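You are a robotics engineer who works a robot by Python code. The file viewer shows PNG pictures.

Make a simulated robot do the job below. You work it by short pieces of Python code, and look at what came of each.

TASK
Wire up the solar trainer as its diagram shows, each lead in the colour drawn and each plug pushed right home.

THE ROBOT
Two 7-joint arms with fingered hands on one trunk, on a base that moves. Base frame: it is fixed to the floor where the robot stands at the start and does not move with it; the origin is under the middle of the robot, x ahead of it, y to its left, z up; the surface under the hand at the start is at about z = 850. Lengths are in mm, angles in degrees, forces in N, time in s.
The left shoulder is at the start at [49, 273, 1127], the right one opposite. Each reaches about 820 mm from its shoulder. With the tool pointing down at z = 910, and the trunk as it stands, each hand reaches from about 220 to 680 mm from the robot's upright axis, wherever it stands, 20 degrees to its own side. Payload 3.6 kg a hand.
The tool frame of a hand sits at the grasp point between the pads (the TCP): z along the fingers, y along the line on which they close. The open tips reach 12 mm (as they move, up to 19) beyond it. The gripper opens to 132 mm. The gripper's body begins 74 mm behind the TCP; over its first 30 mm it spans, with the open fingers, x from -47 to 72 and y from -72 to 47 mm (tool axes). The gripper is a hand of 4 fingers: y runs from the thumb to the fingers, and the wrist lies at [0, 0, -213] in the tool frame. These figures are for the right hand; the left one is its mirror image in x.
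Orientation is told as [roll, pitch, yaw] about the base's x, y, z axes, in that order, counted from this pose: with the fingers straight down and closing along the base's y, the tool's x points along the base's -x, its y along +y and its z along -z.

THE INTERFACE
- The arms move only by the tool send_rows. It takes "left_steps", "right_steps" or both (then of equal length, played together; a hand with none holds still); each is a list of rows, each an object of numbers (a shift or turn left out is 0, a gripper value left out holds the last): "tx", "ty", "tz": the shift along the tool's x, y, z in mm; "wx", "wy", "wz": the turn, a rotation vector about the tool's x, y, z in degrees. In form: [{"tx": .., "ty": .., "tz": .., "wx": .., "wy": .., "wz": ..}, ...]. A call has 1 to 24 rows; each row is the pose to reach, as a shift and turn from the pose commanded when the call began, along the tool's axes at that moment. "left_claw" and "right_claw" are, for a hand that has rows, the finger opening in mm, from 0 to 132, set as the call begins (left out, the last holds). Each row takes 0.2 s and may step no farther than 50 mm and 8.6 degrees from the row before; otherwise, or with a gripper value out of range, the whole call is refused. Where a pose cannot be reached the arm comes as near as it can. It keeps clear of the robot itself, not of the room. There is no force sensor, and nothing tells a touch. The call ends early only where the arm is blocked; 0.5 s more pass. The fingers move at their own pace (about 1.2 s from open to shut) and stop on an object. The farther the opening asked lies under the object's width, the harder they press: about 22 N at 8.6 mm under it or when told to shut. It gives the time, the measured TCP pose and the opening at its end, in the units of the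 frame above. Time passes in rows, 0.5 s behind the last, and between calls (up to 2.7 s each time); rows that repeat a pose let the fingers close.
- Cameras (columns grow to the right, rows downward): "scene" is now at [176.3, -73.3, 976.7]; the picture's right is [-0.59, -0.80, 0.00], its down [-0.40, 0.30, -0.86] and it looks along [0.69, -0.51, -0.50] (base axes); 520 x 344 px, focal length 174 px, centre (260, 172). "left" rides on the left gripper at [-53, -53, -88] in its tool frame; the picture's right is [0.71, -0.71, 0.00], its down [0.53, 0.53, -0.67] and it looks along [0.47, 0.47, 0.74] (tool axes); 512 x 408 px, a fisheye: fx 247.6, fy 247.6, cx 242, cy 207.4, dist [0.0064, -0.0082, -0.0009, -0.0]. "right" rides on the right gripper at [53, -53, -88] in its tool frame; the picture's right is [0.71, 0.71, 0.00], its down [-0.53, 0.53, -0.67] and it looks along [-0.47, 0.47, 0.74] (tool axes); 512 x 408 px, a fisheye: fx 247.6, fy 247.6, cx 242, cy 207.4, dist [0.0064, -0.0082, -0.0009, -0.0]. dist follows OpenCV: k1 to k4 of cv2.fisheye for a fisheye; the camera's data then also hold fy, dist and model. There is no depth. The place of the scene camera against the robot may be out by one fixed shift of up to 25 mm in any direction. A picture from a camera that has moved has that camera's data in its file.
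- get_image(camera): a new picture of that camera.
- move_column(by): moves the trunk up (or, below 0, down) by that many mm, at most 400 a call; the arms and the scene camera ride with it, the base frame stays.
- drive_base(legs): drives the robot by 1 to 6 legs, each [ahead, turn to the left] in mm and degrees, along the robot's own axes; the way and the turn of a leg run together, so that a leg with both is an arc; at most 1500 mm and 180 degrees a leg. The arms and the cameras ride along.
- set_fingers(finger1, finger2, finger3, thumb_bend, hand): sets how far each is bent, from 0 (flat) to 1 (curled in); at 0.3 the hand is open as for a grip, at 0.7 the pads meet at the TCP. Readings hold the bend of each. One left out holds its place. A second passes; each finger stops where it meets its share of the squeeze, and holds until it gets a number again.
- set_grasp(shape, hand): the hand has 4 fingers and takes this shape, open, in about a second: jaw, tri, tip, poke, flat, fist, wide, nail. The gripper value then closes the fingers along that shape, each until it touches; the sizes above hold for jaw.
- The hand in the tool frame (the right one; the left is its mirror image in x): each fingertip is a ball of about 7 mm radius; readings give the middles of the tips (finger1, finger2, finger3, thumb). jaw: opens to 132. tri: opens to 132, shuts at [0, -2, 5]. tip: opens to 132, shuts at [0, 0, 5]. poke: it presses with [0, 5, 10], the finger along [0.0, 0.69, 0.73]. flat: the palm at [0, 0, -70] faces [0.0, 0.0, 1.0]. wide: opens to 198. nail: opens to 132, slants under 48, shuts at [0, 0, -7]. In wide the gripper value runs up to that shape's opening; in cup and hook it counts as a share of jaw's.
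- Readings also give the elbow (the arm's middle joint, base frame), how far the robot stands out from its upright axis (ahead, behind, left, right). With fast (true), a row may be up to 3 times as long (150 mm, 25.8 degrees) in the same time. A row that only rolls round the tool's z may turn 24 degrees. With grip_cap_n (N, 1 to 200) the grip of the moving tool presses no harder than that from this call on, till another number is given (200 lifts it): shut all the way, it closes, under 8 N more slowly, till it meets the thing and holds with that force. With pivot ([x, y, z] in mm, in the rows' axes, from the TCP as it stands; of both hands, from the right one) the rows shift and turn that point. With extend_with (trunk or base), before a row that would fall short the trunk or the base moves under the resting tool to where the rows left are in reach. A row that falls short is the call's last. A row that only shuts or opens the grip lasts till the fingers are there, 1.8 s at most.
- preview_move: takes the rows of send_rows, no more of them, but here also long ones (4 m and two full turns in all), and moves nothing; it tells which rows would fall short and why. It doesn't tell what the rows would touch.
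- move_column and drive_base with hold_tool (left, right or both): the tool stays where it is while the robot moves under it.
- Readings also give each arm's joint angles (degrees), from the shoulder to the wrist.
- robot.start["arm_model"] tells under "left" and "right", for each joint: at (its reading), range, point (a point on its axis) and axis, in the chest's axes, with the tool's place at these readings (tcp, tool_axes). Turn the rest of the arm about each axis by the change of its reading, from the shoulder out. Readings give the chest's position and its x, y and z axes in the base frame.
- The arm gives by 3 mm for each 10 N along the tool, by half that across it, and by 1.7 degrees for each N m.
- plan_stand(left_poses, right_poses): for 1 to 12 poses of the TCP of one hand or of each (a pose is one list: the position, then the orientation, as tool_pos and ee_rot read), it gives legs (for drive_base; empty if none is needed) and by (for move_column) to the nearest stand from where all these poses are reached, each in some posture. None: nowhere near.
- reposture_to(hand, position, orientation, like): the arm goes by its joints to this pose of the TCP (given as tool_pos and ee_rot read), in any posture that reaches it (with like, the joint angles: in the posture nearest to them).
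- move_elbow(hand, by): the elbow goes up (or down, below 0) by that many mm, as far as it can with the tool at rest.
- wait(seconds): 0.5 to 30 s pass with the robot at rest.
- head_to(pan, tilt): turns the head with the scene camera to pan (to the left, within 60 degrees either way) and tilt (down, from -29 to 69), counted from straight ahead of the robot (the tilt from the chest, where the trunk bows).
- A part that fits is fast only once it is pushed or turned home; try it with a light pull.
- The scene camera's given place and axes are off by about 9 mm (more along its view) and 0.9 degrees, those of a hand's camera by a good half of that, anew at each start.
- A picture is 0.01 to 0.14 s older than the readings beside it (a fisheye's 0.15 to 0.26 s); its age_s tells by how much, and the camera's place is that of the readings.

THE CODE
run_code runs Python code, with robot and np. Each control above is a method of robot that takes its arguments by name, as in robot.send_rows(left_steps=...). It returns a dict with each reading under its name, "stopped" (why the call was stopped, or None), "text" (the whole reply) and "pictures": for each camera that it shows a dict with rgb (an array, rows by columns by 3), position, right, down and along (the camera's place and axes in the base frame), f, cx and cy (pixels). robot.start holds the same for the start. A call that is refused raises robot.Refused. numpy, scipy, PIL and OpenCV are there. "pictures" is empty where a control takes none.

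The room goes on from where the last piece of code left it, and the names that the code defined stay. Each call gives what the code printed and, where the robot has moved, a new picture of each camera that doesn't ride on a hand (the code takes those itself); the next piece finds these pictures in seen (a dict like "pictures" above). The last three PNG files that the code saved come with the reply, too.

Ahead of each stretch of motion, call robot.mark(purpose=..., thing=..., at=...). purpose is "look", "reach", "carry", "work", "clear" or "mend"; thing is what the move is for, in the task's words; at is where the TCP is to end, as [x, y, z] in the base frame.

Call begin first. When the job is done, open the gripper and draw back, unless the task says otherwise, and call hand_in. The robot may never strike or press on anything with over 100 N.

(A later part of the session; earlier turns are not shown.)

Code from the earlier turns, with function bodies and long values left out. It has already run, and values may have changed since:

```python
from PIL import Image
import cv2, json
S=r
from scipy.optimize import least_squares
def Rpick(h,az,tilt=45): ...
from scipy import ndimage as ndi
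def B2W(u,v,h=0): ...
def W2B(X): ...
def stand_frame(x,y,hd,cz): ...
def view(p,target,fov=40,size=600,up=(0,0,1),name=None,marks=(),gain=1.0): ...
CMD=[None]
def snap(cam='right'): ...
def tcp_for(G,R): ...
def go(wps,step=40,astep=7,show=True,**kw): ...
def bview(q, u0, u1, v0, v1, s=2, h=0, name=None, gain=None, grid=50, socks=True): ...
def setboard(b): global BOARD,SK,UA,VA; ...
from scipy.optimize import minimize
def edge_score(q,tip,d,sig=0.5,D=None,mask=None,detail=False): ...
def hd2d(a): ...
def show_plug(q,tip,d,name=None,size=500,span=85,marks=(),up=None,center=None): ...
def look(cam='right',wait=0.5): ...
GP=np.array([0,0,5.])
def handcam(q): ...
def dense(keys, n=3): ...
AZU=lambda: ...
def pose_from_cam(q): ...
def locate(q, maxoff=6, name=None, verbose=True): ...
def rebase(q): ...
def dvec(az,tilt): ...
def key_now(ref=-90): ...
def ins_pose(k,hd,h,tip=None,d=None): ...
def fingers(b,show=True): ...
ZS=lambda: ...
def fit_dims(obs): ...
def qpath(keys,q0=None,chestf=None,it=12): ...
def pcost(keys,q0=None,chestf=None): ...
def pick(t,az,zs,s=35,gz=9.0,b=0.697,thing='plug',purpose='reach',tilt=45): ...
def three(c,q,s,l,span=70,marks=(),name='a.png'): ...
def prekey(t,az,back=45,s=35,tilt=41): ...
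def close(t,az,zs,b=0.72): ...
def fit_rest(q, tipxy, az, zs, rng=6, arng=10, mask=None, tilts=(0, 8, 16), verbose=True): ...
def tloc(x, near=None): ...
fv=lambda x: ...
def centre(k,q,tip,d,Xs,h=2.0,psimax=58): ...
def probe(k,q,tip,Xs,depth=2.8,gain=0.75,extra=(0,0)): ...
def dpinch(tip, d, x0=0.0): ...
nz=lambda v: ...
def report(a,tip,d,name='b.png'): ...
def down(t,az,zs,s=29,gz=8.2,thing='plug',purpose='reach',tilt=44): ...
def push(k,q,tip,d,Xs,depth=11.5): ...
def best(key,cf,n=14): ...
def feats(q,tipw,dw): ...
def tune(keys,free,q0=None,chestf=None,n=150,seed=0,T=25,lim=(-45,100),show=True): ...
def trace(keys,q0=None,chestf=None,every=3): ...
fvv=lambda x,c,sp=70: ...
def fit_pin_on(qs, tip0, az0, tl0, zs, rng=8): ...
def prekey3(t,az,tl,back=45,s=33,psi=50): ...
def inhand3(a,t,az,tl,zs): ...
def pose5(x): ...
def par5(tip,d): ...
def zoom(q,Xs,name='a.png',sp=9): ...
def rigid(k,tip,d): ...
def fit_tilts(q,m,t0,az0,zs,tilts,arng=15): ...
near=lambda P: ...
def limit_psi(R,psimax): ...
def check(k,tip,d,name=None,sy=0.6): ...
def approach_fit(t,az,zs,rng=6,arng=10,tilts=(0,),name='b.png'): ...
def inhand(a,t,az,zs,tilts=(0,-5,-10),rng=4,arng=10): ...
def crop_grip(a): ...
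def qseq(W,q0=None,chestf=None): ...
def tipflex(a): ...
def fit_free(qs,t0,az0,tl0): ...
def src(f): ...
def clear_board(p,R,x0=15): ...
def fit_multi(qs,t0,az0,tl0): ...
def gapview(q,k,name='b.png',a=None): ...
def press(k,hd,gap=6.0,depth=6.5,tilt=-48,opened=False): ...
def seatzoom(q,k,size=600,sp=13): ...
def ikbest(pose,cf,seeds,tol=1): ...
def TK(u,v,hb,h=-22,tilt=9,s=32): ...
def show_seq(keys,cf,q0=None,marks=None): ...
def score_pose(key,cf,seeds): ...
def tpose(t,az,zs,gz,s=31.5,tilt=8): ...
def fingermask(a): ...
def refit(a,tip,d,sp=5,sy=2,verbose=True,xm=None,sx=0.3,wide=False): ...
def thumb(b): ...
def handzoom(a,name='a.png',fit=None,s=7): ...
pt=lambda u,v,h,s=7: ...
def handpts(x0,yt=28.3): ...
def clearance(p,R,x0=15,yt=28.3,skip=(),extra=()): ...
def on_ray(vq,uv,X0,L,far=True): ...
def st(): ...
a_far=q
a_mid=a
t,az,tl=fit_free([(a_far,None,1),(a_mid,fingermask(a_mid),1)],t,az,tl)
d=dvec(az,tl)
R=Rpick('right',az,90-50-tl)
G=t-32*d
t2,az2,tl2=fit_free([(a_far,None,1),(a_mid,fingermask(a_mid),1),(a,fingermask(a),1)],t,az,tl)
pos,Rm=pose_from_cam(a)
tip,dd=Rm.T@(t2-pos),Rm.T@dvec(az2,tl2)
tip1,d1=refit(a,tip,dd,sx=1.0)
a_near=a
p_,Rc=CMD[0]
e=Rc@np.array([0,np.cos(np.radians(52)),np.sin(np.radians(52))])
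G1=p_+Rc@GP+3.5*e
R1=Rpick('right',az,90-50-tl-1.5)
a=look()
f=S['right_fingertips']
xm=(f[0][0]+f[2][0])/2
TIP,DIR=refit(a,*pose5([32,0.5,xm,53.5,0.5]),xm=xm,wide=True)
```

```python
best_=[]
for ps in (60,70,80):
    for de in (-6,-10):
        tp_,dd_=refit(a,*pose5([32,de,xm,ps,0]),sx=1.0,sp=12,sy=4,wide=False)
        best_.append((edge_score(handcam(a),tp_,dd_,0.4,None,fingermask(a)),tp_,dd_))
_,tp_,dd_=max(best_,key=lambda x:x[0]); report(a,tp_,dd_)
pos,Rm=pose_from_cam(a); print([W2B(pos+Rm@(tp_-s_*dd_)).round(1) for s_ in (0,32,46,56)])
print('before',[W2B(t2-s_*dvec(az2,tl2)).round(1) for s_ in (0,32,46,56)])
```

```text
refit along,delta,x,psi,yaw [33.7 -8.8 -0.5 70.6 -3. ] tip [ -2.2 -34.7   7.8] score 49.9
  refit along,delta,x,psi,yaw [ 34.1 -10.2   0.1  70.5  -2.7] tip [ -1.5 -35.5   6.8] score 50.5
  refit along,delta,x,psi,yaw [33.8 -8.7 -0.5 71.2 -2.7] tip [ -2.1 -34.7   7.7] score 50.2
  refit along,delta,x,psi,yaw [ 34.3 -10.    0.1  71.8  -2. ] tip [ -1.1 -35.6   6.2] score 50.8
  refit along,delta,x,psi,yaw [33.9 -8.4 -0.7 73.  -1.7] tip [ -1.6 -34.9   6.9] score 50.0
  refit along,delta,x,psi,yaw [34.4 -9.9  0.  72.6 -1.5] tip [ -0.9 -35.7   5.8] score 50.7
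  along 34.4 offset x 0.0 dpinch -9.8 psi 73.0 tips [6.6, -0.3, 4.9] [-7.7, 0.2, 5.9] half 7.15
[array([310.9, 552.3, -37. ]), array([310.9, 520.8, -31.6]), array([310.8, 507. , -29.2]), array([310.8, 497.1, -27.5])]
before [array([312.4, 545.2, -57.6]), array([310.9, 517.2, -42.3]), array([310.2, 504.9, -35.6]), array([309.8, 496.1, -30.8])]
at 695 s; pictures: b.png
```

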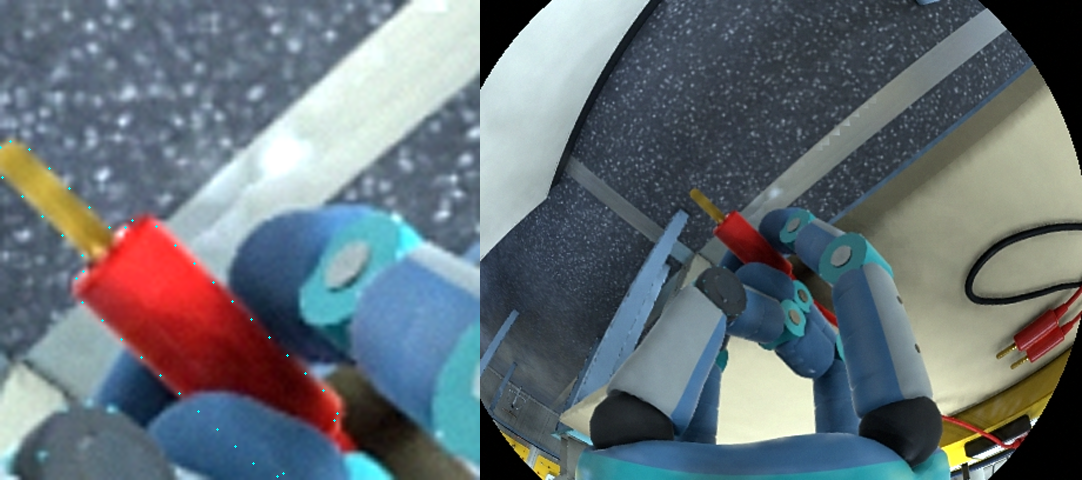

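```python
robot.mark(purpose="mend",thing="red lead, grip its plug anew",at=list(CMD[0][0].round()))
fingers(0.668); fingers(0.648)
p_,Rc=CMD[0]; go([(p_-2.3*e,Rc)],show=False)
a=look(); st()
pos,Rm=pose_from_cam(a); tip,dd=Rm.T@(t2-pos),Rm.T@dvec(az2,tl2); print('if unmoved',par5(tip,dd).round(1))
for xm in (-2,-1,0,1,2,3): print(xm,end=''); tp_,dd_=refit(a,tip,dd,xm=xm,sx=0.1,wide=True)
tp_,dd_=refit(a,tip,dd,xm=0,sx=0.1,wide=True); report(a,tp_,dd_)
print([W2B(pos+Rm@(tp_-s_*dd_)).round(1) for s_ in (0,32,46,56)])
```

```text
tips [13.4, 0.4, 4.7] [-13.7, 0.1, 4.6]
  tips [15.3, 0.7, 4.9] [-15.8, 0.7, 5.1]
[[15.3, 0.7, 4.9], [-0.4, -4.6, -21.9], [-15.8, 0.7, 5.1], [0.4, 22.4, -37.5]] [0.64, 0.87, 0.64, 1.0]
if unmoved [34.3  2.6  0.7 54.1  1.1]
-2  refit along,delta,x,psi,yaw [33.5  3.9 -2.  58.6  1.6] tip [ -1.1 -26.6  25.8] score 52.9
-1  refit along,delta,x,psi,yaw [33.4  2.2 -1.  59.3  1.9] tip [  0.1 -27.6  23.9] score 53.8
0  refit along,delta,x,psi,yaw [33.2  0.6 -0.  57.6  0.6] tip [  0.3 -27.7  23.3] score 53.2
1  refit along,delta,x,psi,yaw [32.6 -1.7  1.  56.8  0.6] tip [  1.3 -28.2  21.4] score 53.4
2  refit along,delta,x,psi,yaw [32.  -3.5  2.  56.   0.1] tip [  2.  -28.5  20. ] score 53.2
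3  refit along,delta,x,psi,yaw [31.5 -5.5  3.  54.4 -0.6] tip [  2.6 -28.8  18.8] score 53.3
  refit along,delta,x,psi,yaw [33.2  0.6 -0.  57.6  0.6] tip [  0.3 -27.7  23.3] score 53.2
  along 33.2 offset x -0.0 dpinch 0.5 psi 58.0 tips [15.3, 0.7, 4.9] [-15.8, 0.7, 5.1] half 15.55
[array([311.4, 546.2, -53.4]), array([310.2, 517.2, -39.9]), array([309.6, 504.6, -34. ]), array([309.3, 495.5, -29.8])]
at 699 s; pictures: scene, b.png
```

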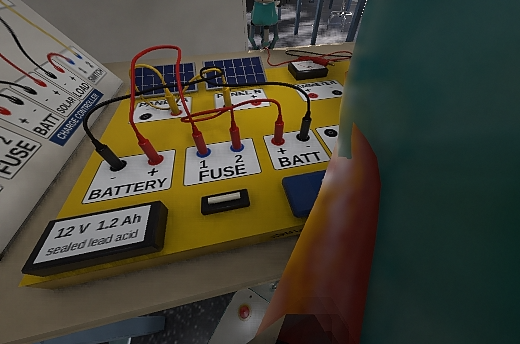

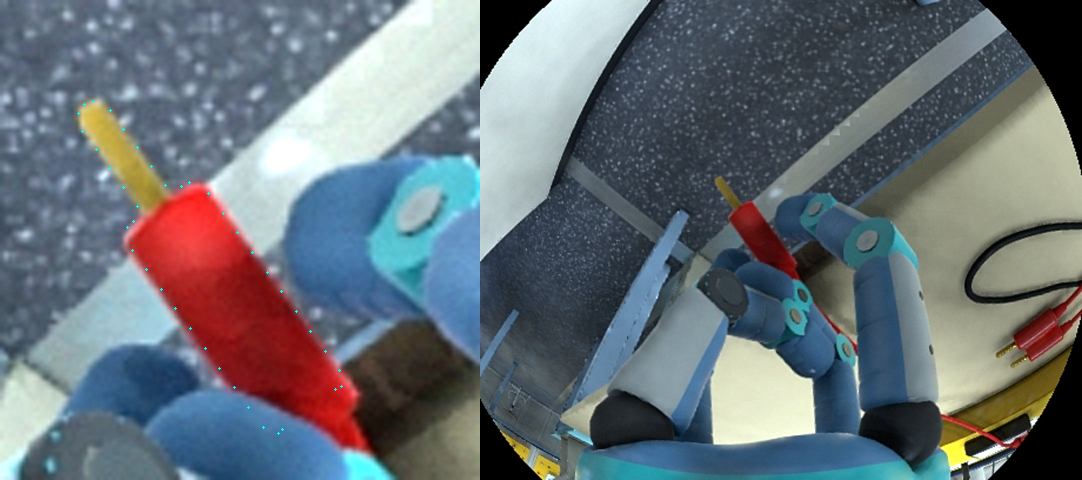

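```python
robot.mark(purpose="reach",thing="red lead, plug hanging at the far edge",at=list(CMD[0][0].round()))
p_,Rc=CMD[0]; G1=p_+Rc@GP+1.0*(Rc@dd_); R1=Rpick('right',az,90-50-tl+1.5)
go([(tcp_for(G1,R1),R1)],show=False)
fingers(0.678)
a=look(); st(); f=S['right_fingertips']; xm=(f[0][0]+f[2][0])/2
TIP,DIR=refit(a,*pose5([32,1,xm,54.5,0.5]),xm=xm,wide=True); report(a,TIP,DIR)
```

```text
tips [12.1, -0.7, 6.5] [-11.7, -0.2, 4.9]
[[11.2, 0.1, 4.1], [0.5, -5.7, -21.9], [-12.0, -0.5, 5.6], [-0.7, 24.3, -38.0]] [0.68, 0.87, 0.67, 1.0]
  refit along,delta,x,psi,yaw [32.3 -1.5 -0.8 52.8 -0.5] tip [ -1.  -26.6  23.3] score 46.1
  along 32.3 offset x -0.8 dpinch -2.9 psi 53.0 tips [11.2, 0.1, 4.1] [-12.0, -0.5, 5.6] half 11.6
at 701 s; pictures: scene, b.png
```

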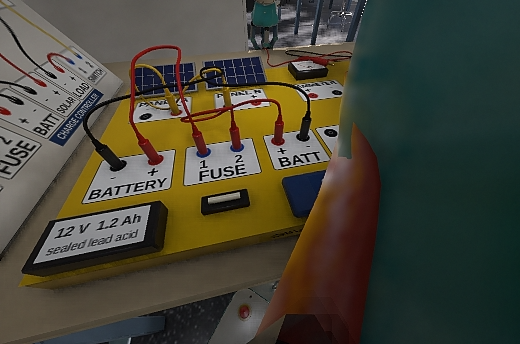

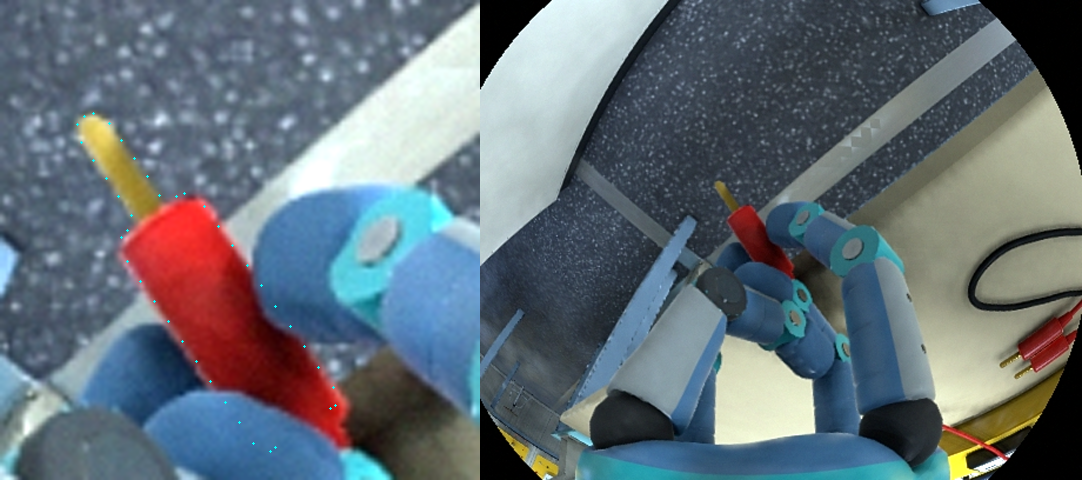

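```python
fingers(0.655)
p_,Rc=CMD[0]; go([(p_-2.3*e,Rc)],show=False)
fingers(0.686)
a=look(); st(); f=S['right_fingertips']; xm=(f[0][0]+f[2][0])/2
TIP,DIR=refit(a,*pose5([32,0.5,xm,53,0]),xm=xm,wide=True); report(a,TIP,DIR)
```

```text
tips [15.2, -0.4, 5.3] [-14.5, -0.7, 6.4]
  tips [11.2, 0.1, 6.3] [-10.9, -0.4, 7.0]
[[11.2, 0.1, 6.3], [0.1, -5.8, -21.3], [-11.3, -0.1, 5.9], [-0.7, 23.2, -37.7]] [0.67, 0.87, 0.67, 1.0]
  refit along,delta,x,psi,yaw [29.8  2.3 -0.  52.2 -1.2] tip [ -0.6 -22.1  25.2] score 45.5
  along 29.8 offset x -0.0 dpinch 2.3 psi 52.0 tips [11.2, 0.1, 6.3] [-11.3, -0.1, 5.9] half 11.25
at 704 s; pictures: scene, b.png
```

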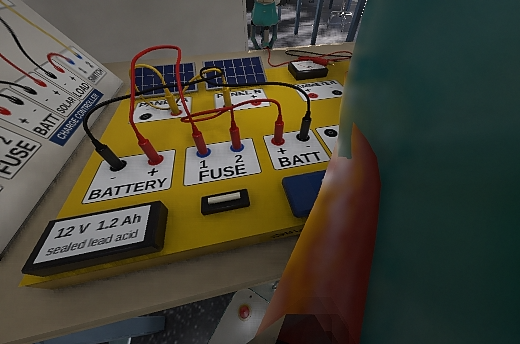

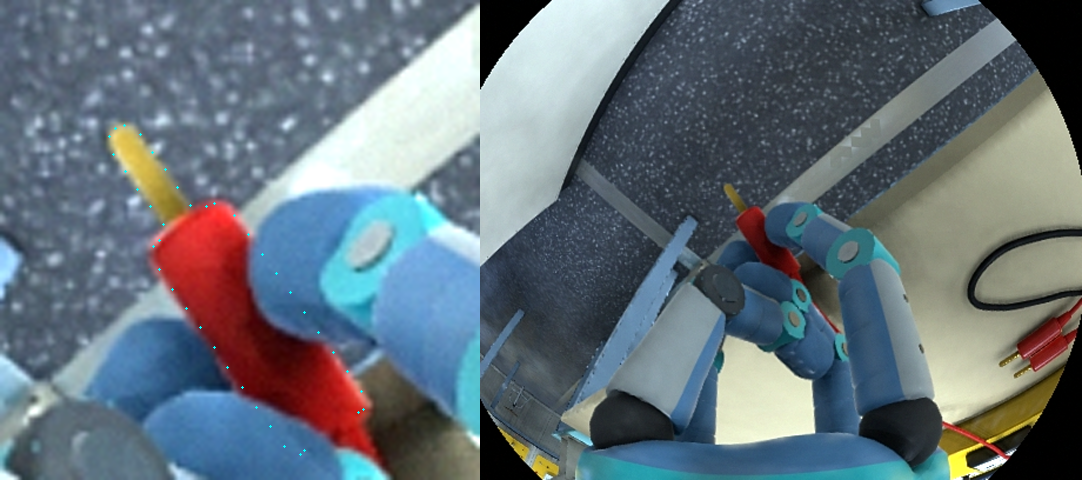

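```python
def handpts(x0,yt=None):
    P_=[]
    def chain(ch):
        for (p1,r1),(p2,r2) in zip(ch,ch[1:]):
            for w in np.linspace(0,1,5): P_.append((*(np.array(p1,float)*(1-w)+np.array(p2,float)*w),r1*(1-w)+r2*w))
    fin=lambda x:[((x,5.5),7),((x+13-(x-10)*0.17,-11),7.5),((x+25-(x-10)*0.4,-31),10),((38,-80),11)]
    for sg in (1,-1): chain([((sg*x,0,z),r) for (x,z),r in fin(x0)])
    chain([((0,23,-37),7),((0,3,-32),7.5),((0,-22,-32),10),((0,-38,-80),11)])
    chain([((0,-5,-21),7),((0,14,-21),7.5),((0,36,-29),10),((0,38,-80),11)])
    P_+=[(53,-53,-88,22)]
    for th in np.radians(np.arange(0,360,45)): P_+=[(27*np.cos(th),27*np.sin(th),-95,22),(25*np.cos(th),25*np.sin(th),-130,22)]
    return np.array(P_,float)
cf=stand_frame(-61.5,-77.7,33.5,1172.6)
for hb in (60,70,80,90,100,110):
    ps=ins_pose('B+',AZU()+hb,-8); print(hb,clearance(*ps,x0=11),ikbest(ps,cf,[S['right_joint angles']])[0])
```

```text
60 [('ammeter', (-3.8, 'camera')), ('panel', (13.1, 'thumb')), ('board', (14.3, 'f3'))] (0, -35, [-3, 75, -15, 109, -57, 74, 86], [539, 143, 234])
70 [('ammeter', (1.9, 'camera')), ('panel', (11.5, 'thumb')), ('board', (14.3, 'f3'))] (0, -32, [5, 73, -21, 106, -59, 83, 82], [515, 157, 225])
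80 [('panel', (10.2, 'thumb')), ('board', (14.3, 'f3')), ('ammeter', (14.3, 'camera'))] (0, -27, [15, 74, -30, 103, -58, 88, 76], [489, 176, 230])
90 [('panel', (-4.6, 'camera')), ('board', (14.3, 'f3')), ('B-', (15.9, 'f3'))] (0, -26, [29, 76, -47, 100, -55, 89, 69], [458, 198, 254])
100 [('panel', (-15.1, 'camera')), ('B-', (9.2, 'f3')), ('board', (14.3, 'f3'))] (0, -23, [39, 74, -59, 99, -56, 92, 63], [429, 211, 264])
110 [('panel', (-16.5, 'camera')), ('B-', (1.8, 'f3')), ('board', (14.3, 'f3'))] (0, -20, [48, 72, -69, 97, -57, 95, 57], [400, 221, 274])
at 704 s; pictures: none, as the robot has not moved
```

```python
k0=key_now(-17); print(np.round(k0))
hd=AZU()+79
K1=[k0,(310,508,-12,k0[3],35),(304,470,8,k0[3],40),(292,400,35,AZU()+85,52)]
K2=[K1[-1],(262,290,75,AZU()+82,72),(225,185,72,hd,88),(205,122,52,hd,96)]
show_seq(K1+K2[1:],cf)
robot.mark(purpose="carry",thing="red lead plug to PANEL B +",at=list(ins_pose('B+',hd,13)[0].round()))
go(dense(K1),step=22,astep=5)
a=look(wait=0); st(); f=S['right_fingertips']; xm=(f[0][0]+f[2][0])/2
TIP,DIR=refit(a,TIP,DIR,xm=xm,wide=True); report(a,TIP,DIR)
```

```text
[312. 519. -39. -16.  35.]
    [310 508 -12 -16  35] [  35   71  -34   51 -105   72   33] min|q6| 71 step 5 err 0 margin 43 elbow [425 210 253]
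    [304 470   8 -16  40] [  32   76  -32   62 -101   78   39] min|q6| 76 step 6 err 0 margin 37 elbow [450 205 267]
    [292 400  35 -20  52] [ 28  81 -30  73 -90  88  48] min|q6| 84 step 6 err 0 margin 27 elbow [470 199 286]
    [262 290  75 -23  72] [ 28  87 -33  86 -67  94  60] min|q6| 91 step 6 err 0 margin 21 elbow [486 194 314]
    [225 185  72 -26  88] [ 24  87 -36  99 -52  88  70] min|q6| 88 step 5 err 0 margin 22 elbow [494 189 308]
    [205 122  52 -26  96] [ 21  83 -38 105 -50  82  73] min|q6| 82 step 3 err 0 margin 30 elbow [492 187 282]
t 706.3 stop None pos [607.5, -365.0, 892.0] [6.9, -0.2, 70.7] q [29.5, 79.5, -30.2, 71.7, -90.9, 89.3, 47.9] elb [366.5, -488.2, 1133.7] chest [-57.9, -76.8, 1172.6] [-61.5, -77.7, 33.5]
  meas-cmd [-1.6 -0.4  1.6] [ 0.2 -0.2  0.3]
[[9.8, -0.7, 5.1], [0.1, -5.8, -21.3], [-10.0, -0.5, 5.3], [0.2, 24.0, -38.7]] [0.68, 0.87, 0.68, 1.0]
  refit along,delta,x,psi,yaw [29.7  6.3 -0.1 56.2 -3.3] tip [ -1.8 -21.2  26.7] score 16.5
  along 29.7 offset x -0.1 dpinch 6.1 psi 56.0 tips [9.8, -0.7, 5.1] [-10.0, -0.5, 5.3] half 9.9
at 706 s; pictures: scene, b.png
```

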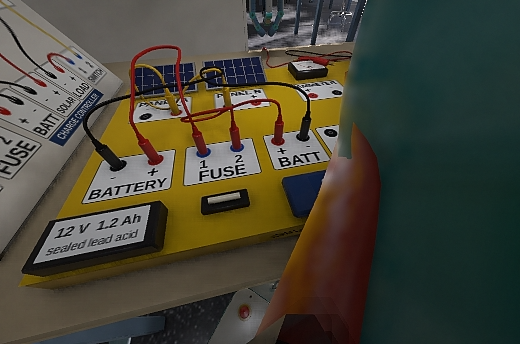

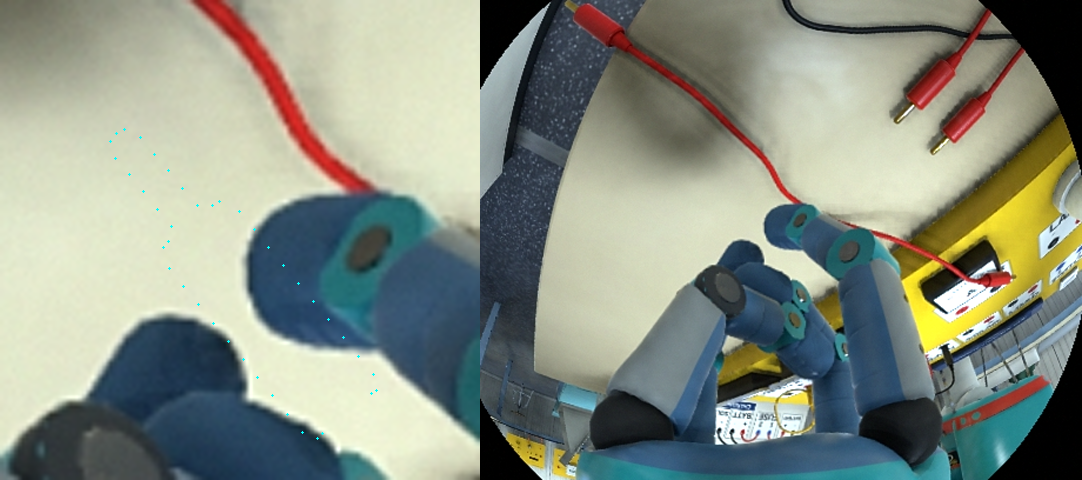

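```python
a=snap(); q=locate(a); a_far=q
im,vq=view(q,B2W(310,510,-32),35,700,up=VA,name='a.png')
bview(q,240,420,380,560,s=4,h=-26,name='b.png',grid=20,socks=False)
```

```text
located by 2 sockets: shift [ 0.1 -0.7 -1.9] rot [ 0.11 -0.06 -0.13] rms 0.06
at 706 s; pictures: a.png, b.png
```

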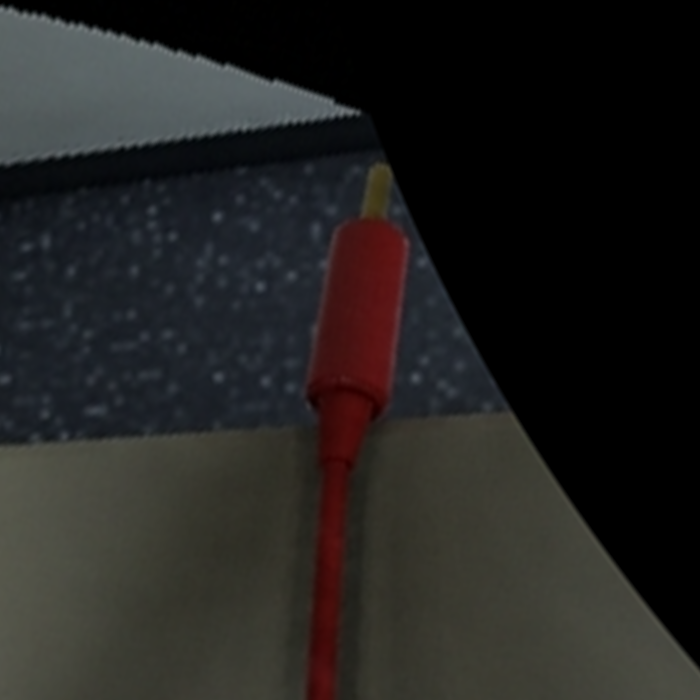

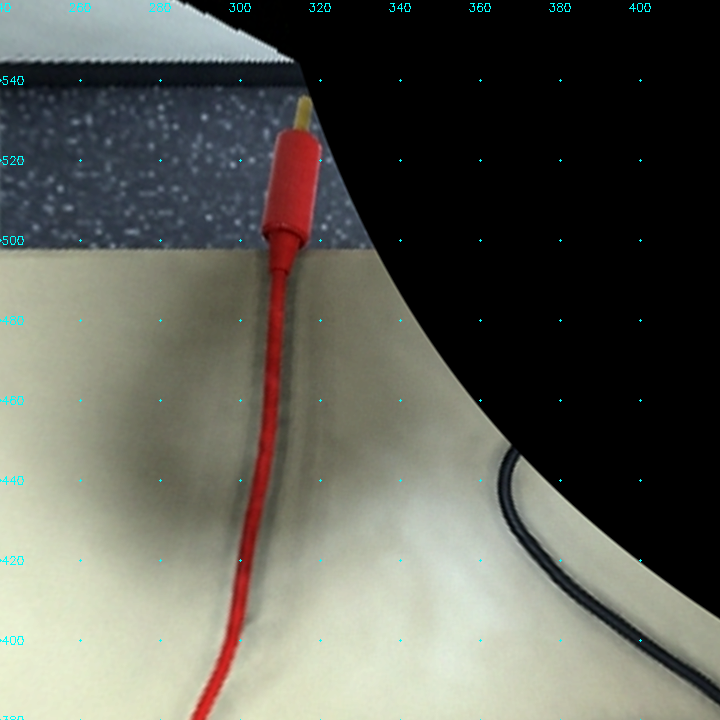

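```python
t,az,tl=fit_free([(a_far,None,1)],B2W(316,544,-45),AZU()+83,18)
t,az,tl=fit_free([(a_far,None,1)],t,az,tl)
d=dvec(az,tl); print([W2B(t-s_*d).round(1) for s_ in (0,32,46,56)])
b=W2B(t-32*d)
fingers(0.64)
robot.mark(purpose="mend",thing="red lead, plug at the far edge",at=list((t-32*d).round()))
k1=(b[0],b[1]-4,b[2]+30,az,45-(90-52-tl))
go(dense([key_now(-17),(304,470,22,az,42),k1]),step=35)
a_mid=a=look(); st()
t,az,tl=fit_free([(a_far,None,1),(a_mid,fingermask(a_mid),1)],t,az,tl); d=dvec(az,tl); print([W2B(t-s_*d).round(1) for s_ in (0,32,46,56)])
Image.fromarray(np.hstack([show_plug(a_far,t,d,size=600,span=100),show_plug(a,t,d,size=600,span=100)])).save('a.png')
```

```text
two-view: tip [309.9 548.6 -50.6] heading 87.3 tilt 15.8 axis over table at s=32 -12.0 score 62.8
  two-view: tip [310.  548.4 -50.3] heading 87.4 tilt 15.8 axis over table at s=32 -11.7 score 62.8
[array([310. , 548.4, -50.3]), array([308.6, 517.6, -41.6]), array([308. , 504.2, -37.8]), array([307.5, 494.6, -35.1])]
  tips [16.9, 0.5, 5.3] [-17.2, -0.2, 4.8]
t 709.0 stop None pos [711.1, -409.3, 845.3] [-22.4, -0.1, 73.1] q [27.6, 75.0, -33.1, 66.0, -114.7, 62.4, 47.9] elb [365.7, -480.9, 1108.1] chest [-56.8, -76.3, 1169.5] [-61.5, -77.7, 33.5]
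  meas-cmd [-1.4 -0.7  1.8] [ 0.  -0.2  0.3]
[[16.9, 0.5, 5.3], [0.1, -5.8, -21.3], [-17.2, -0.2, 4.8], [0.2, 24.0, -38.7]] [0.64, 0.87, 0.64, 1.0]
  two-view: tip [311.1 546.7 -47.2] heading 87.8 tilt 18.2 axis over table at s=32 -7.3 score 110.6
[array([311.1, 546.7, -47.2]), array([309.9, 516.3, -37.2]), array([309.4, 503. , -32.8]), array([309.1, 493.5, -29.7])]
at 709 s; pictures: scene, a.png
```

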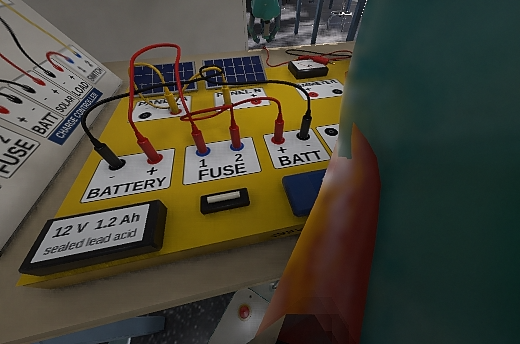

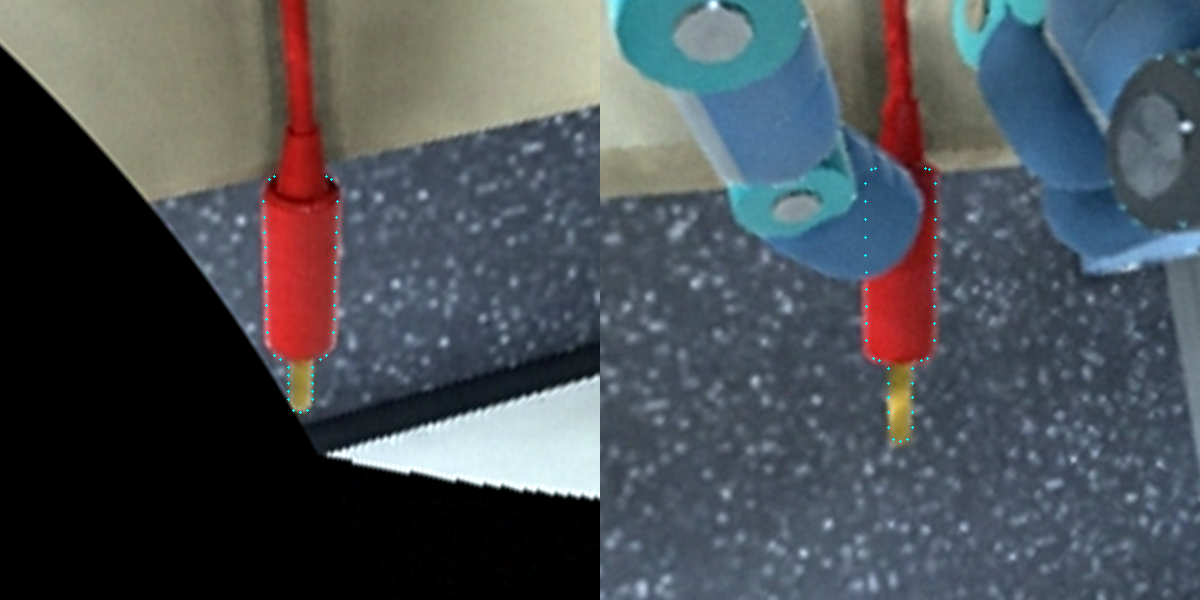

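```python
def fit_prop(qs,X0,az0,tl0,s0,sh=0.7,rng=4):
    # the axis point s0 behind the tip lies near the height of X0
    def pose(x): d=dvec(x[3]*3,x[4]*3); return x[:3]+s0*d,d
    sc=lambda x,sig:-sum(w*edge_score(qq,*pose(x),sig,None,m) for qq,m,w in qs)+0.5*((x[2]-X0[2])/sh)**2
    st_=sorted([(sc(x,1.0),i,x) for i,x in enumerate(np.array([X0[0]+dx,X0[1]+dy,X0[2],(az0+da)/3,(tl0+dt)/3]) for dx in np.arange(-rng,rng+.1,rng/2) for dy in np.arange(-rng,rng+.1,rng/2) for da in (-6,0,6) for dt in (-6,0,6))],key=lambda t:t[0]); rs=[]
    for _,_,x in st_[:5]:
        for sig in (1.0,0.4): r=minimize(sc,x,args=(sig,),method='Nelder-Mead',options=dict(initial_simplex=x+np.vstack([0*x,np.eye(5)*0.8]),xatol=.03,fatol=.005,maxfev=600)); x=r.x
        rs.append((r.fun,x))
    f,x=min(rs,key=lambda t:t[0]); t,d=pose(x); print('  tip',W2B(t).round(1),'mid',W2B(t-32*d).round(1),'heading',round(x[3]*3-AZU(),1),'tilt',round(x[4]*3,1),'score',round(-f,1)); return t,x[3]*3,x[4]*3
X0=B2W(310,499,-26.7)
fit_prop([(a_far,None,1)],X0,az,tl,50)
fit_prop([(a_mid,fingermask(a_mid),1)],X0,az,tl,50)
t,az,tl=fit_prop([(a_far,None,1),(a_mid,fingermask(a_mid),1)],X0,az,tl,50,sh=1.5); d=dvec(az,tl)
Image.fromarray(np.hstack([show_plug(a_far,t,d,size=600,span=100),show_plug(a,t,d,size=600,span=100)])).save('a.png')
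```

```text
tip [311.4 544.8 -44.9] mid [311.1 515.  -33.3] heading 89.4 tilt 21.2 score 61.6
  tip [312.8 546.5 -43.3] mid [312.1 516.4 -32.7] heading 88.5 tilt 19.4 score 49.5
  tip [311.1 546.  -47. ] mid [310.8 516.3 -35.2] heading 89.6 tilt 21.8 score 107.9
at 709 s; pictures: a.png
```

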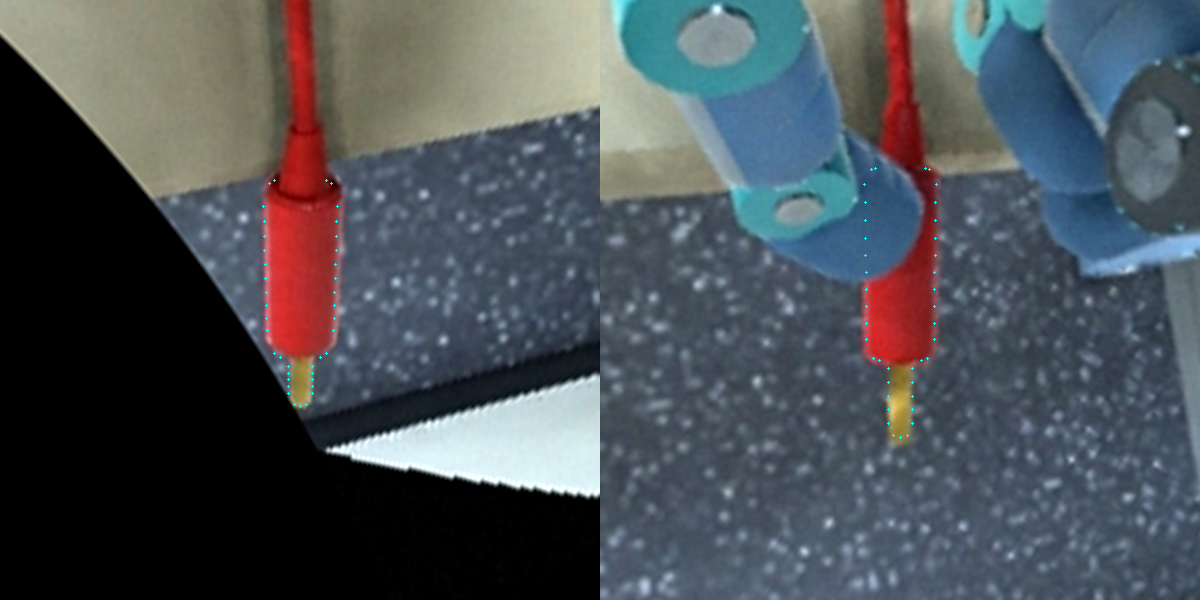

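```python
t,az,tl=fit_prop([(a_mid,fingermask(a_mid),1)],X0,az,tl,50); d=dvec(az,tl)
R=Rpick('right',az,90-53-tl); G=t-32*d
robot.mark(purpose="reach",thing="red lead, plug at the far edge",at=list(tcp_for(G,R).round()))
rebase(a_mid)
go([(tcp_for(G+[0,0,10],R),R),(tcp_for(G,R),R)],step=13)
a=look(); st(); pos,Rm=pose_from_cam(a); tip,dd=Rm.T@(t-pos),Rm.T@d; print('if unmoved',par5(tip,dd).round(1))
t2,az2,tl2=fit_prop([(a,fingermask(a),1)],X0,az,tl,50); tip,dd=Rm.T@(t2-pos),Rm.T@dvec(az2,tl2); print(par5(tip,dd).round(1))
for xm in (-2,-1,0,1,2): print(xm,end=''); refit(a,tip,dd,xm=xm,sx=0.1)
report(a,tip,dd)
```

```text
tip [312.8 546.5 -43.3] mid [312.1 516.4 -32.7] heading 88.5 tilt 19.4 score 49.5
t 710.7 stop None pos [714.2, -412.9, 822.9] [-17.8, 0.1, 74.0] q [31.0, 70.6, -34.0, 55.9, -111.3, 63.7, 39.0] elb [373.9, -461.7, 1092.7] chest [-56.6, -76.2, 1169.5] [-61.5, -77.7, 33.5]
  meas-cmd [-0.4 -0.1  0.4] [-0.1 -0.1  0.1]
[[16.9, 0.5, 5.3], [0.1, -5.8, -21.3], [-17.2, -0.2, 4.8], [-0.5, 24.5, -37.5]] [0.64, 0.87, 0.64, 1.0]
if unmoved [31.1 -0.4  1.1 52.7 -0. ]
  tip [312.7 547.4 -43.4] mid [311.5 517.2 -32.8] heading 87.8 tilt 19.4 score 55.4
[31.9 -0.7  0.6 52.7  0.7]
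-2  refit along,delta,x,psi,yaw [33.2  4.5 -2.  55.1  1.7] tip [ -1.  -24.7  27.7] score 56.0
-1  refit along,delta,x,psi,yaw [32.6  3.  -1.  55.6  1.5] tip [ -0.1 -25.2  25.8] score 55.6
0  refit along,delta,x,psi,yaw [32.   0.5  0.  54.   1.4] tip [  0.8 -25.6  24.2] score 55.4
1  refit along,delta,x,psi,yaw [31.6 -1.3  1.  52.8  0.5] tip [  1.3 -26.   23.1] score 55.1
2  refit along,delta,x,psi,yaw [31.1 -3.3  2.  51.3 -0.1] tip [  1.9 -26.3  21.9] score 54.1
  along 31.9 offset x 0.6 dpinch 0.4 psi 53.0 tips [16.9, 0.5, 5.3] [-17.2, -0.2, 4.8] half 17.05
at 711 s; pictures: scene, b.png
```

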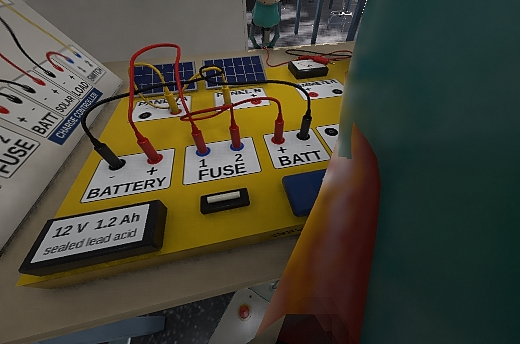

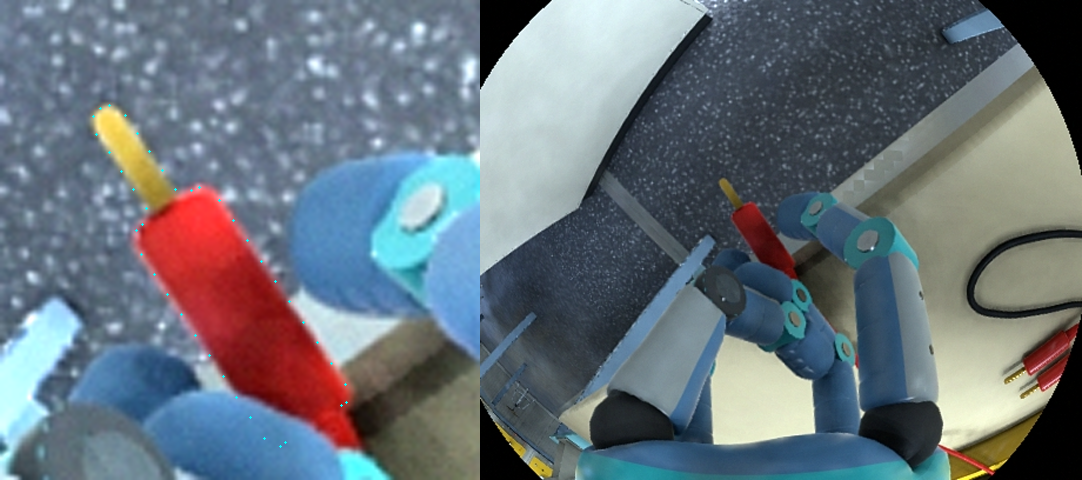

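```python
def grip(a,tip,d,wide=True):
    f=S['right_fingertips']; xm=(f[0][0]+f[2][0])/2
    tp,dd=refit(a,tip,d,xm=xm,wide=wide); report(a,tp,dd); return tp,dd
fingers(0.679)
a=look(); st(); TIP,DIR=grip(a,tip,dd)
```

```text
tips [12.4, 0.3, 6.0] [-11.1, 0.6, 5.0]
[[12.4, 0.3, 6.0], [0.1, -5.8, -21.3], [-11.1, 0.6, 5.0], [0.0, 23.1, -39.6]] [0.67, 0.87, 0.67, 1.0]
  refit along,delta,x,psi,yaw [32.6  1.2  0.7 51.4  1.6] tip [  1.5 -24.7  26.3] score 45.6
  along 32.7 offset x 0.7 dpinch 2.5 psi 51.0 tips [12.4, 0.3, 6.0] [-11.1, 0.6, 5.0] half 11.75
at 713 s; pictures: scene, b.png
```

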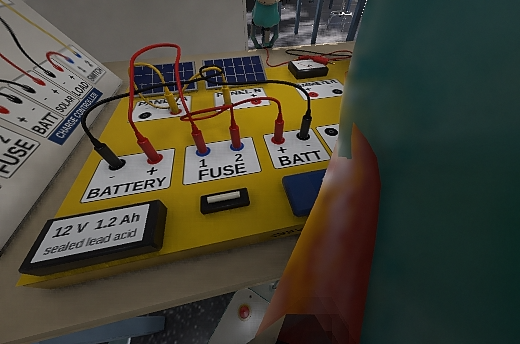

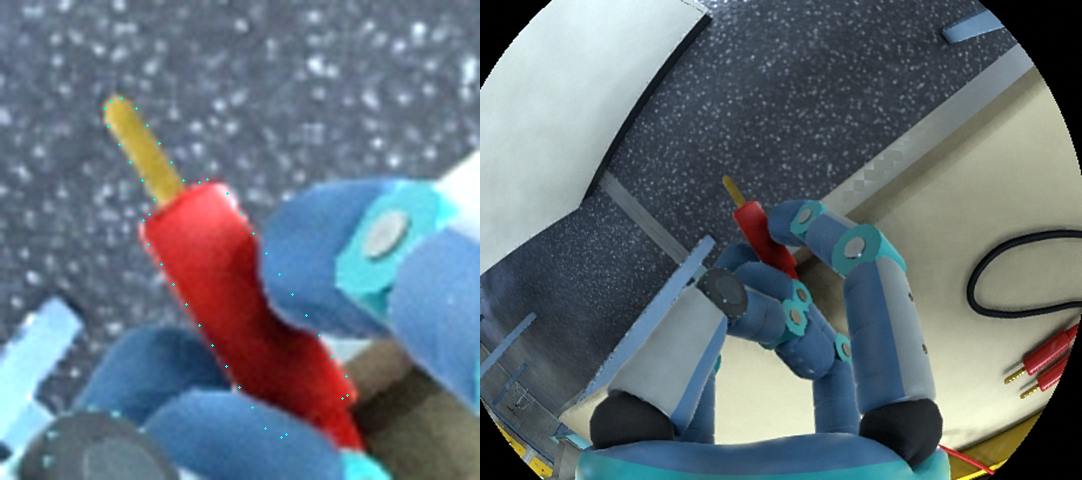

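```python
fingers(0.655)
p_,Rc=CMD[0]; e=Rc@np.array([0,np.cos(np.radians(53)),np.sin(np.radians(53))]); go([(p_+1.0*e,Rc)],show=False)
fingers(0.679)
a=look(); st(); TIP,DIR=refit(a,*pose5([32.5,0.5,0,53,1]),xm=0,wide=True); report(a,TIP,DIR); print((pose_from_cam(a)[0]-pos)@e)
```

```text
tips [15.1, 0.0, 6.1] [-14.4, -0.1, 4.8]
  tips [11.2, -0.1, 6.2] [-12.1, -0.3, 4.9]
[[11.2, -0.1, 6.2], [0.1, -5.8, -21.3], [-12.1, -0.3, 4.9], [0.6, 23.7, -37.1]] [0.66, 0.87, 0.67, 1.0]
  refit along,delta,x,psi,yaw [32.9  1.8  0.1 50.8  3.4] tip [  2.  -24.3  27.1] score 46.3
  along 32.9 offset x 0.1 dpinch 1.9 psi 51.0 tips [11.2, -0.1, 6.2] [-12.1, -0.3, 4.9] half 11.65
-0.014608872030594638
at 716 s; pictures: scene, b.png
```

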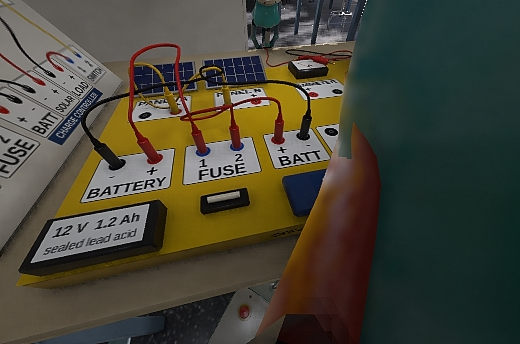

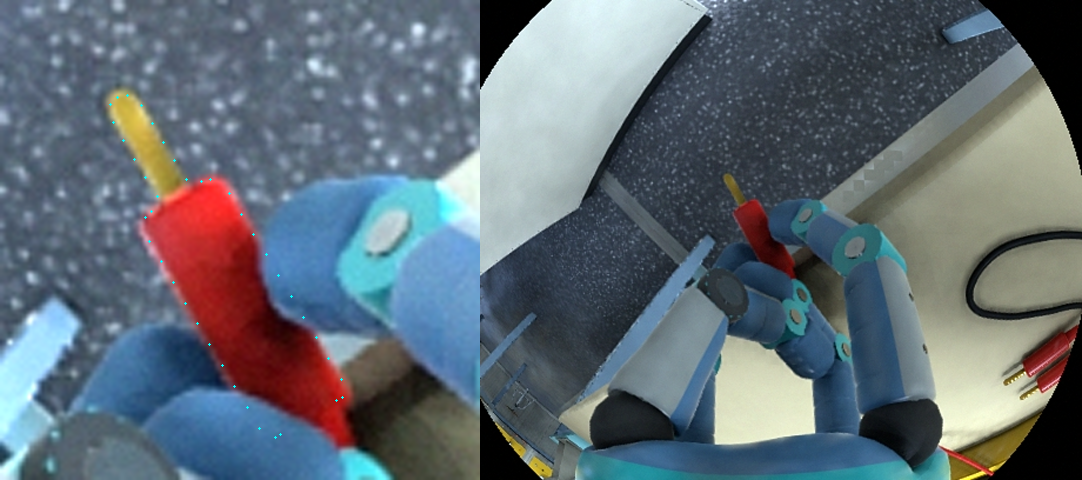

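```python
def shift(a0,a1,box=(195,140,250,200)):
    # sub-pixel shift of the plug's front half between two hand pictures
    g=lambda x:cv2.GaussianBlur(np.clip((x['rgb'][...,0].astype(np.float32)-x['rgb'][...,2])/(x['rgb'].sum(2)+30.),0,1).astype(np.float32),(0,0),0.8)
    A,B=g(a0),g(a1); x0,y0,x1,y1=box; yy,xx=np.mgrid[y0:y1,x0:x1].astype(float)
    f=lambda s:(ndi.map_coordinates(B,[yy+s[1],xx+s[0]],order=1)*s[2]-A[y0:y1,x0:x1]).ravel()
    return least_squares(f,[0.1,0.1,1]).x[:2].round(2)
a0=a; a1=look(wait=2.5); print(shift(a0,a1)); st()
refit(a1,TIP,DIR,xm=0); report(a1,TIP,DIR)
```

```text
[0.04 0.07]
[[11.2, -0.1, 6.2], [-0.3, -5.7, -23.1], [-12.1, -0.3, 4.9], [-0.2, 24.5, -38.6]] [0.66, 0.87, 0.67, 1.0]
  refit along,delta,x,psi,yaw [32.9  1.9  0.1 51.8  4.1] tip [  2.4 -24.6  26.8] score 46.9
  along 32.9 offset x 0.1 dpinch 1.9 psi 51.0 tips [11.2, -0.1, 6.2] [-12.1, -0.3, 4.9] half 11.65
at 718 s; pictures: scene, b.png
```

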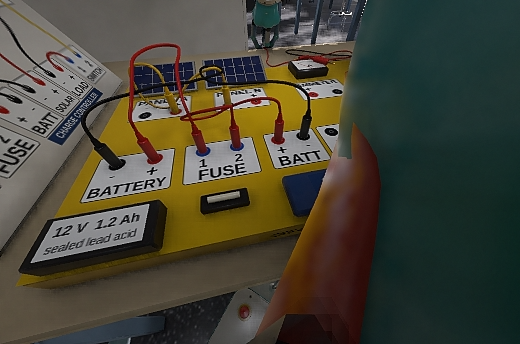

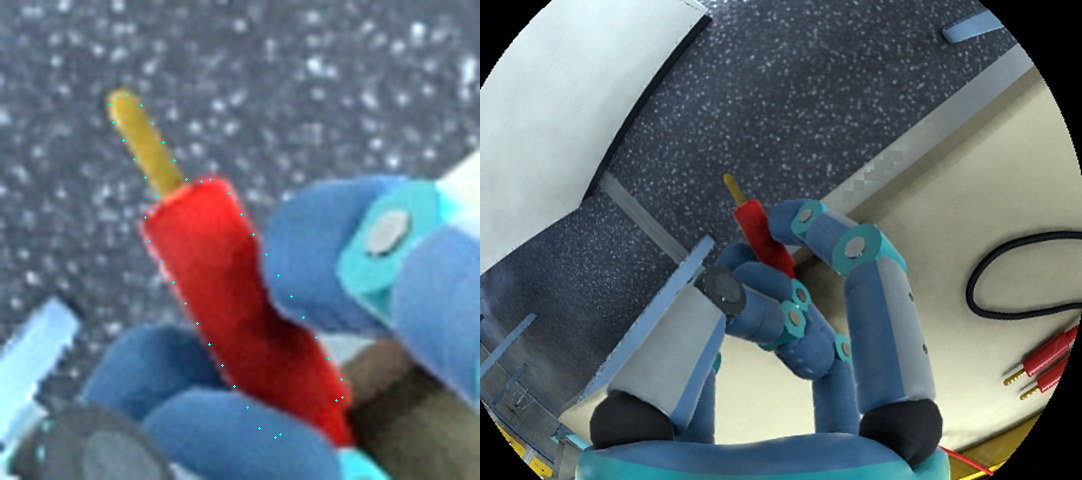

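```python
fingers(0.69)
a2=look(); print(shift(a1,a2)); st(); TIP,DIR=refit(a2,TIP,DIR,xm=0)
assert par5(TIP,DIR)[1]<3.0
robot.mark(purpose="carry",thing="red lead plug to PANEL B +",at=list(ins_pose('B+',AZU()+79,13)[0].round()))
p_,Rc=CMD[0]
go([(p_+[0,0,8]+1.0*hd2d(az),Rc),(p_+[0,0,20],Rc)],step=7,show=False)
a=look(); print(shift(a2,a)); st(); TIP,DIR=refit(a,TIP,DIR,xm=0); report(a,TIP,DIR)
```

```text
tips [10.0, 0.0, 6.0] [-10.1, 0.2, 7.3]
[ 0.55 -1.33]
[[10.0, -0.5, 6.7], [-0.7, -6.0, -21.9], [-10.1, 0.2, 7.3], [0.2, 23.8, -39.1]] [0.67, 0.87, 0.67, 1.0]
  refit along,delta,x,psi,yaw [33.2  4.   0.2 50.6  4.1] tip [  2.6 -23.1  29.1] score 44.3
Traceback (most recent call last):
  File "code371", line 3, in <module>
    assert par5(TIP,DIR)[1]<3.0
           ^^^^^^^^^^^^^^^^^^^^
AssertionError
at 720 s; pictures: scene
```

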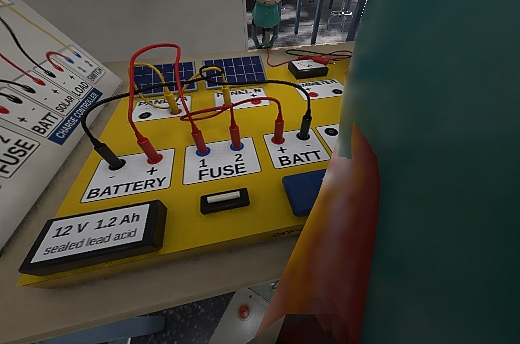

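```python
fingers(0.655)
p_,Rc=CMD[0]; go([(p_+1.7*e+0.7*(Rc@DIR),Rc)],show=False)
fingers(0.68)
a=look(); st(); TIP,DIR=refit(a,*pose5([32.5,0.5,0,53,2]),xm=0,wide=True); report(a,TIP,DIR); print((pose_from_cam(a)[0]-pos)@e)
```

```text
tips [14.9, 0.3, 5.5] [-15.9, 0.2, 5.4]
  tips [11.7, -0.5, 4.7] [-10.9, -0.8, 6.0]
[[9.4, 0.7, 5.9], [-0.2, -5.5, -22.3], [-10.9, -0.8, 6.0], [-0.3, 23.7, -37.8]] [0.68, 0.87, 0.68, 1.0]
  refit along,delta,x,psi,yaw [31.6  1.4  0.1 51.4  3.8] tip [  2.2 -23.8  25.8] score 45.1
  along 31.6 offset x 0.1 dpinch 1.5 psi 51.0 tips [9.4, 0.7, 5.9] [-10.9, -0.8, 6.0] half 10.15
3.647210163625305
at 723 s; pictures: scene, b.png
```

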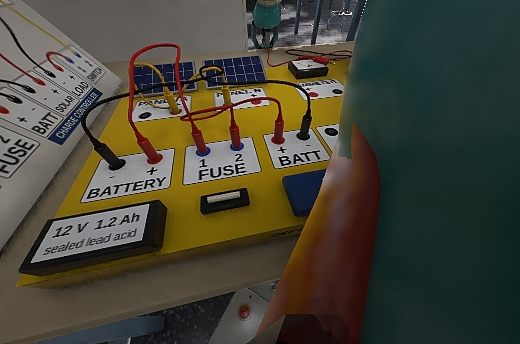

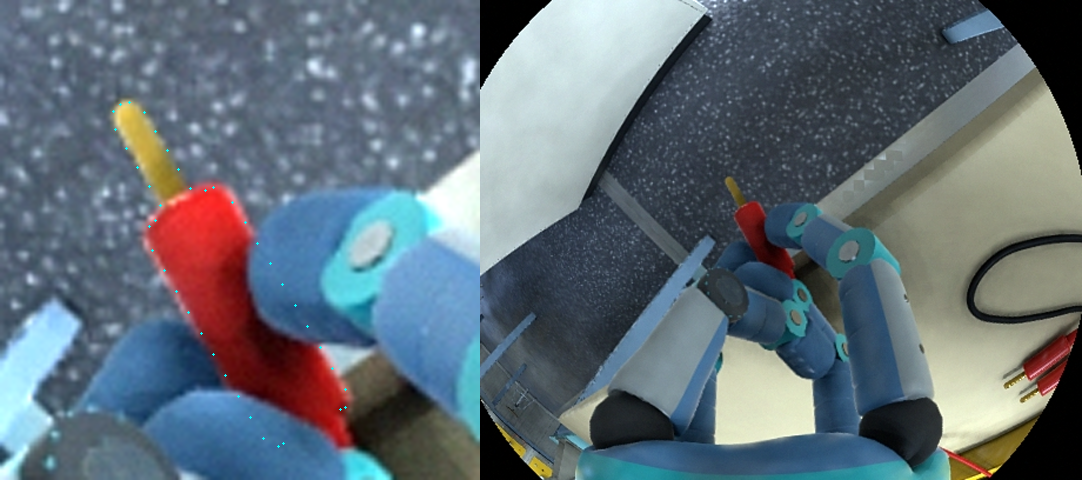

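```python
a2=a
robot.mark(purpose="carry",thing="red lead plug to PANEL B +",at=list(ins_pose('B+',AZU()+79,13)[0].round()))
p_,Rc=CMD[0]
go([(p_+[0,0,9]+1.0*hd2d(az),Rc),(p_+[0,0,24],Rc)],step=8,show=False)
a=look(); print(shift(a2,a)); st(); TIP,DIR=refit(a,TIP,DIR,xm=0,wide=True); report(a,TIP,DIR)
```

```text
[-0.17  0.28]
[[9.4, 0.7, 5.9], [0.1, -6.5, -22.2], [-10.9, -0.8, 6.0], [-0.3, 23.7, -37.8]] [0.68, 0.87, 0.68, 1.0]
  refit along,delta,x,psi,yaw [31.7  1.6 -0.  52.8  3.7] tip [  2.  -24.2  25.4] score 45.6
  along 31.7 offset x -0.0 dpinch 1.5 psi 53.0 tips [9.4, 0.7, 5.9] [-10.9, -0.8, 6.0] half 10.15
at 725 s; pictures: scene, b.png
```

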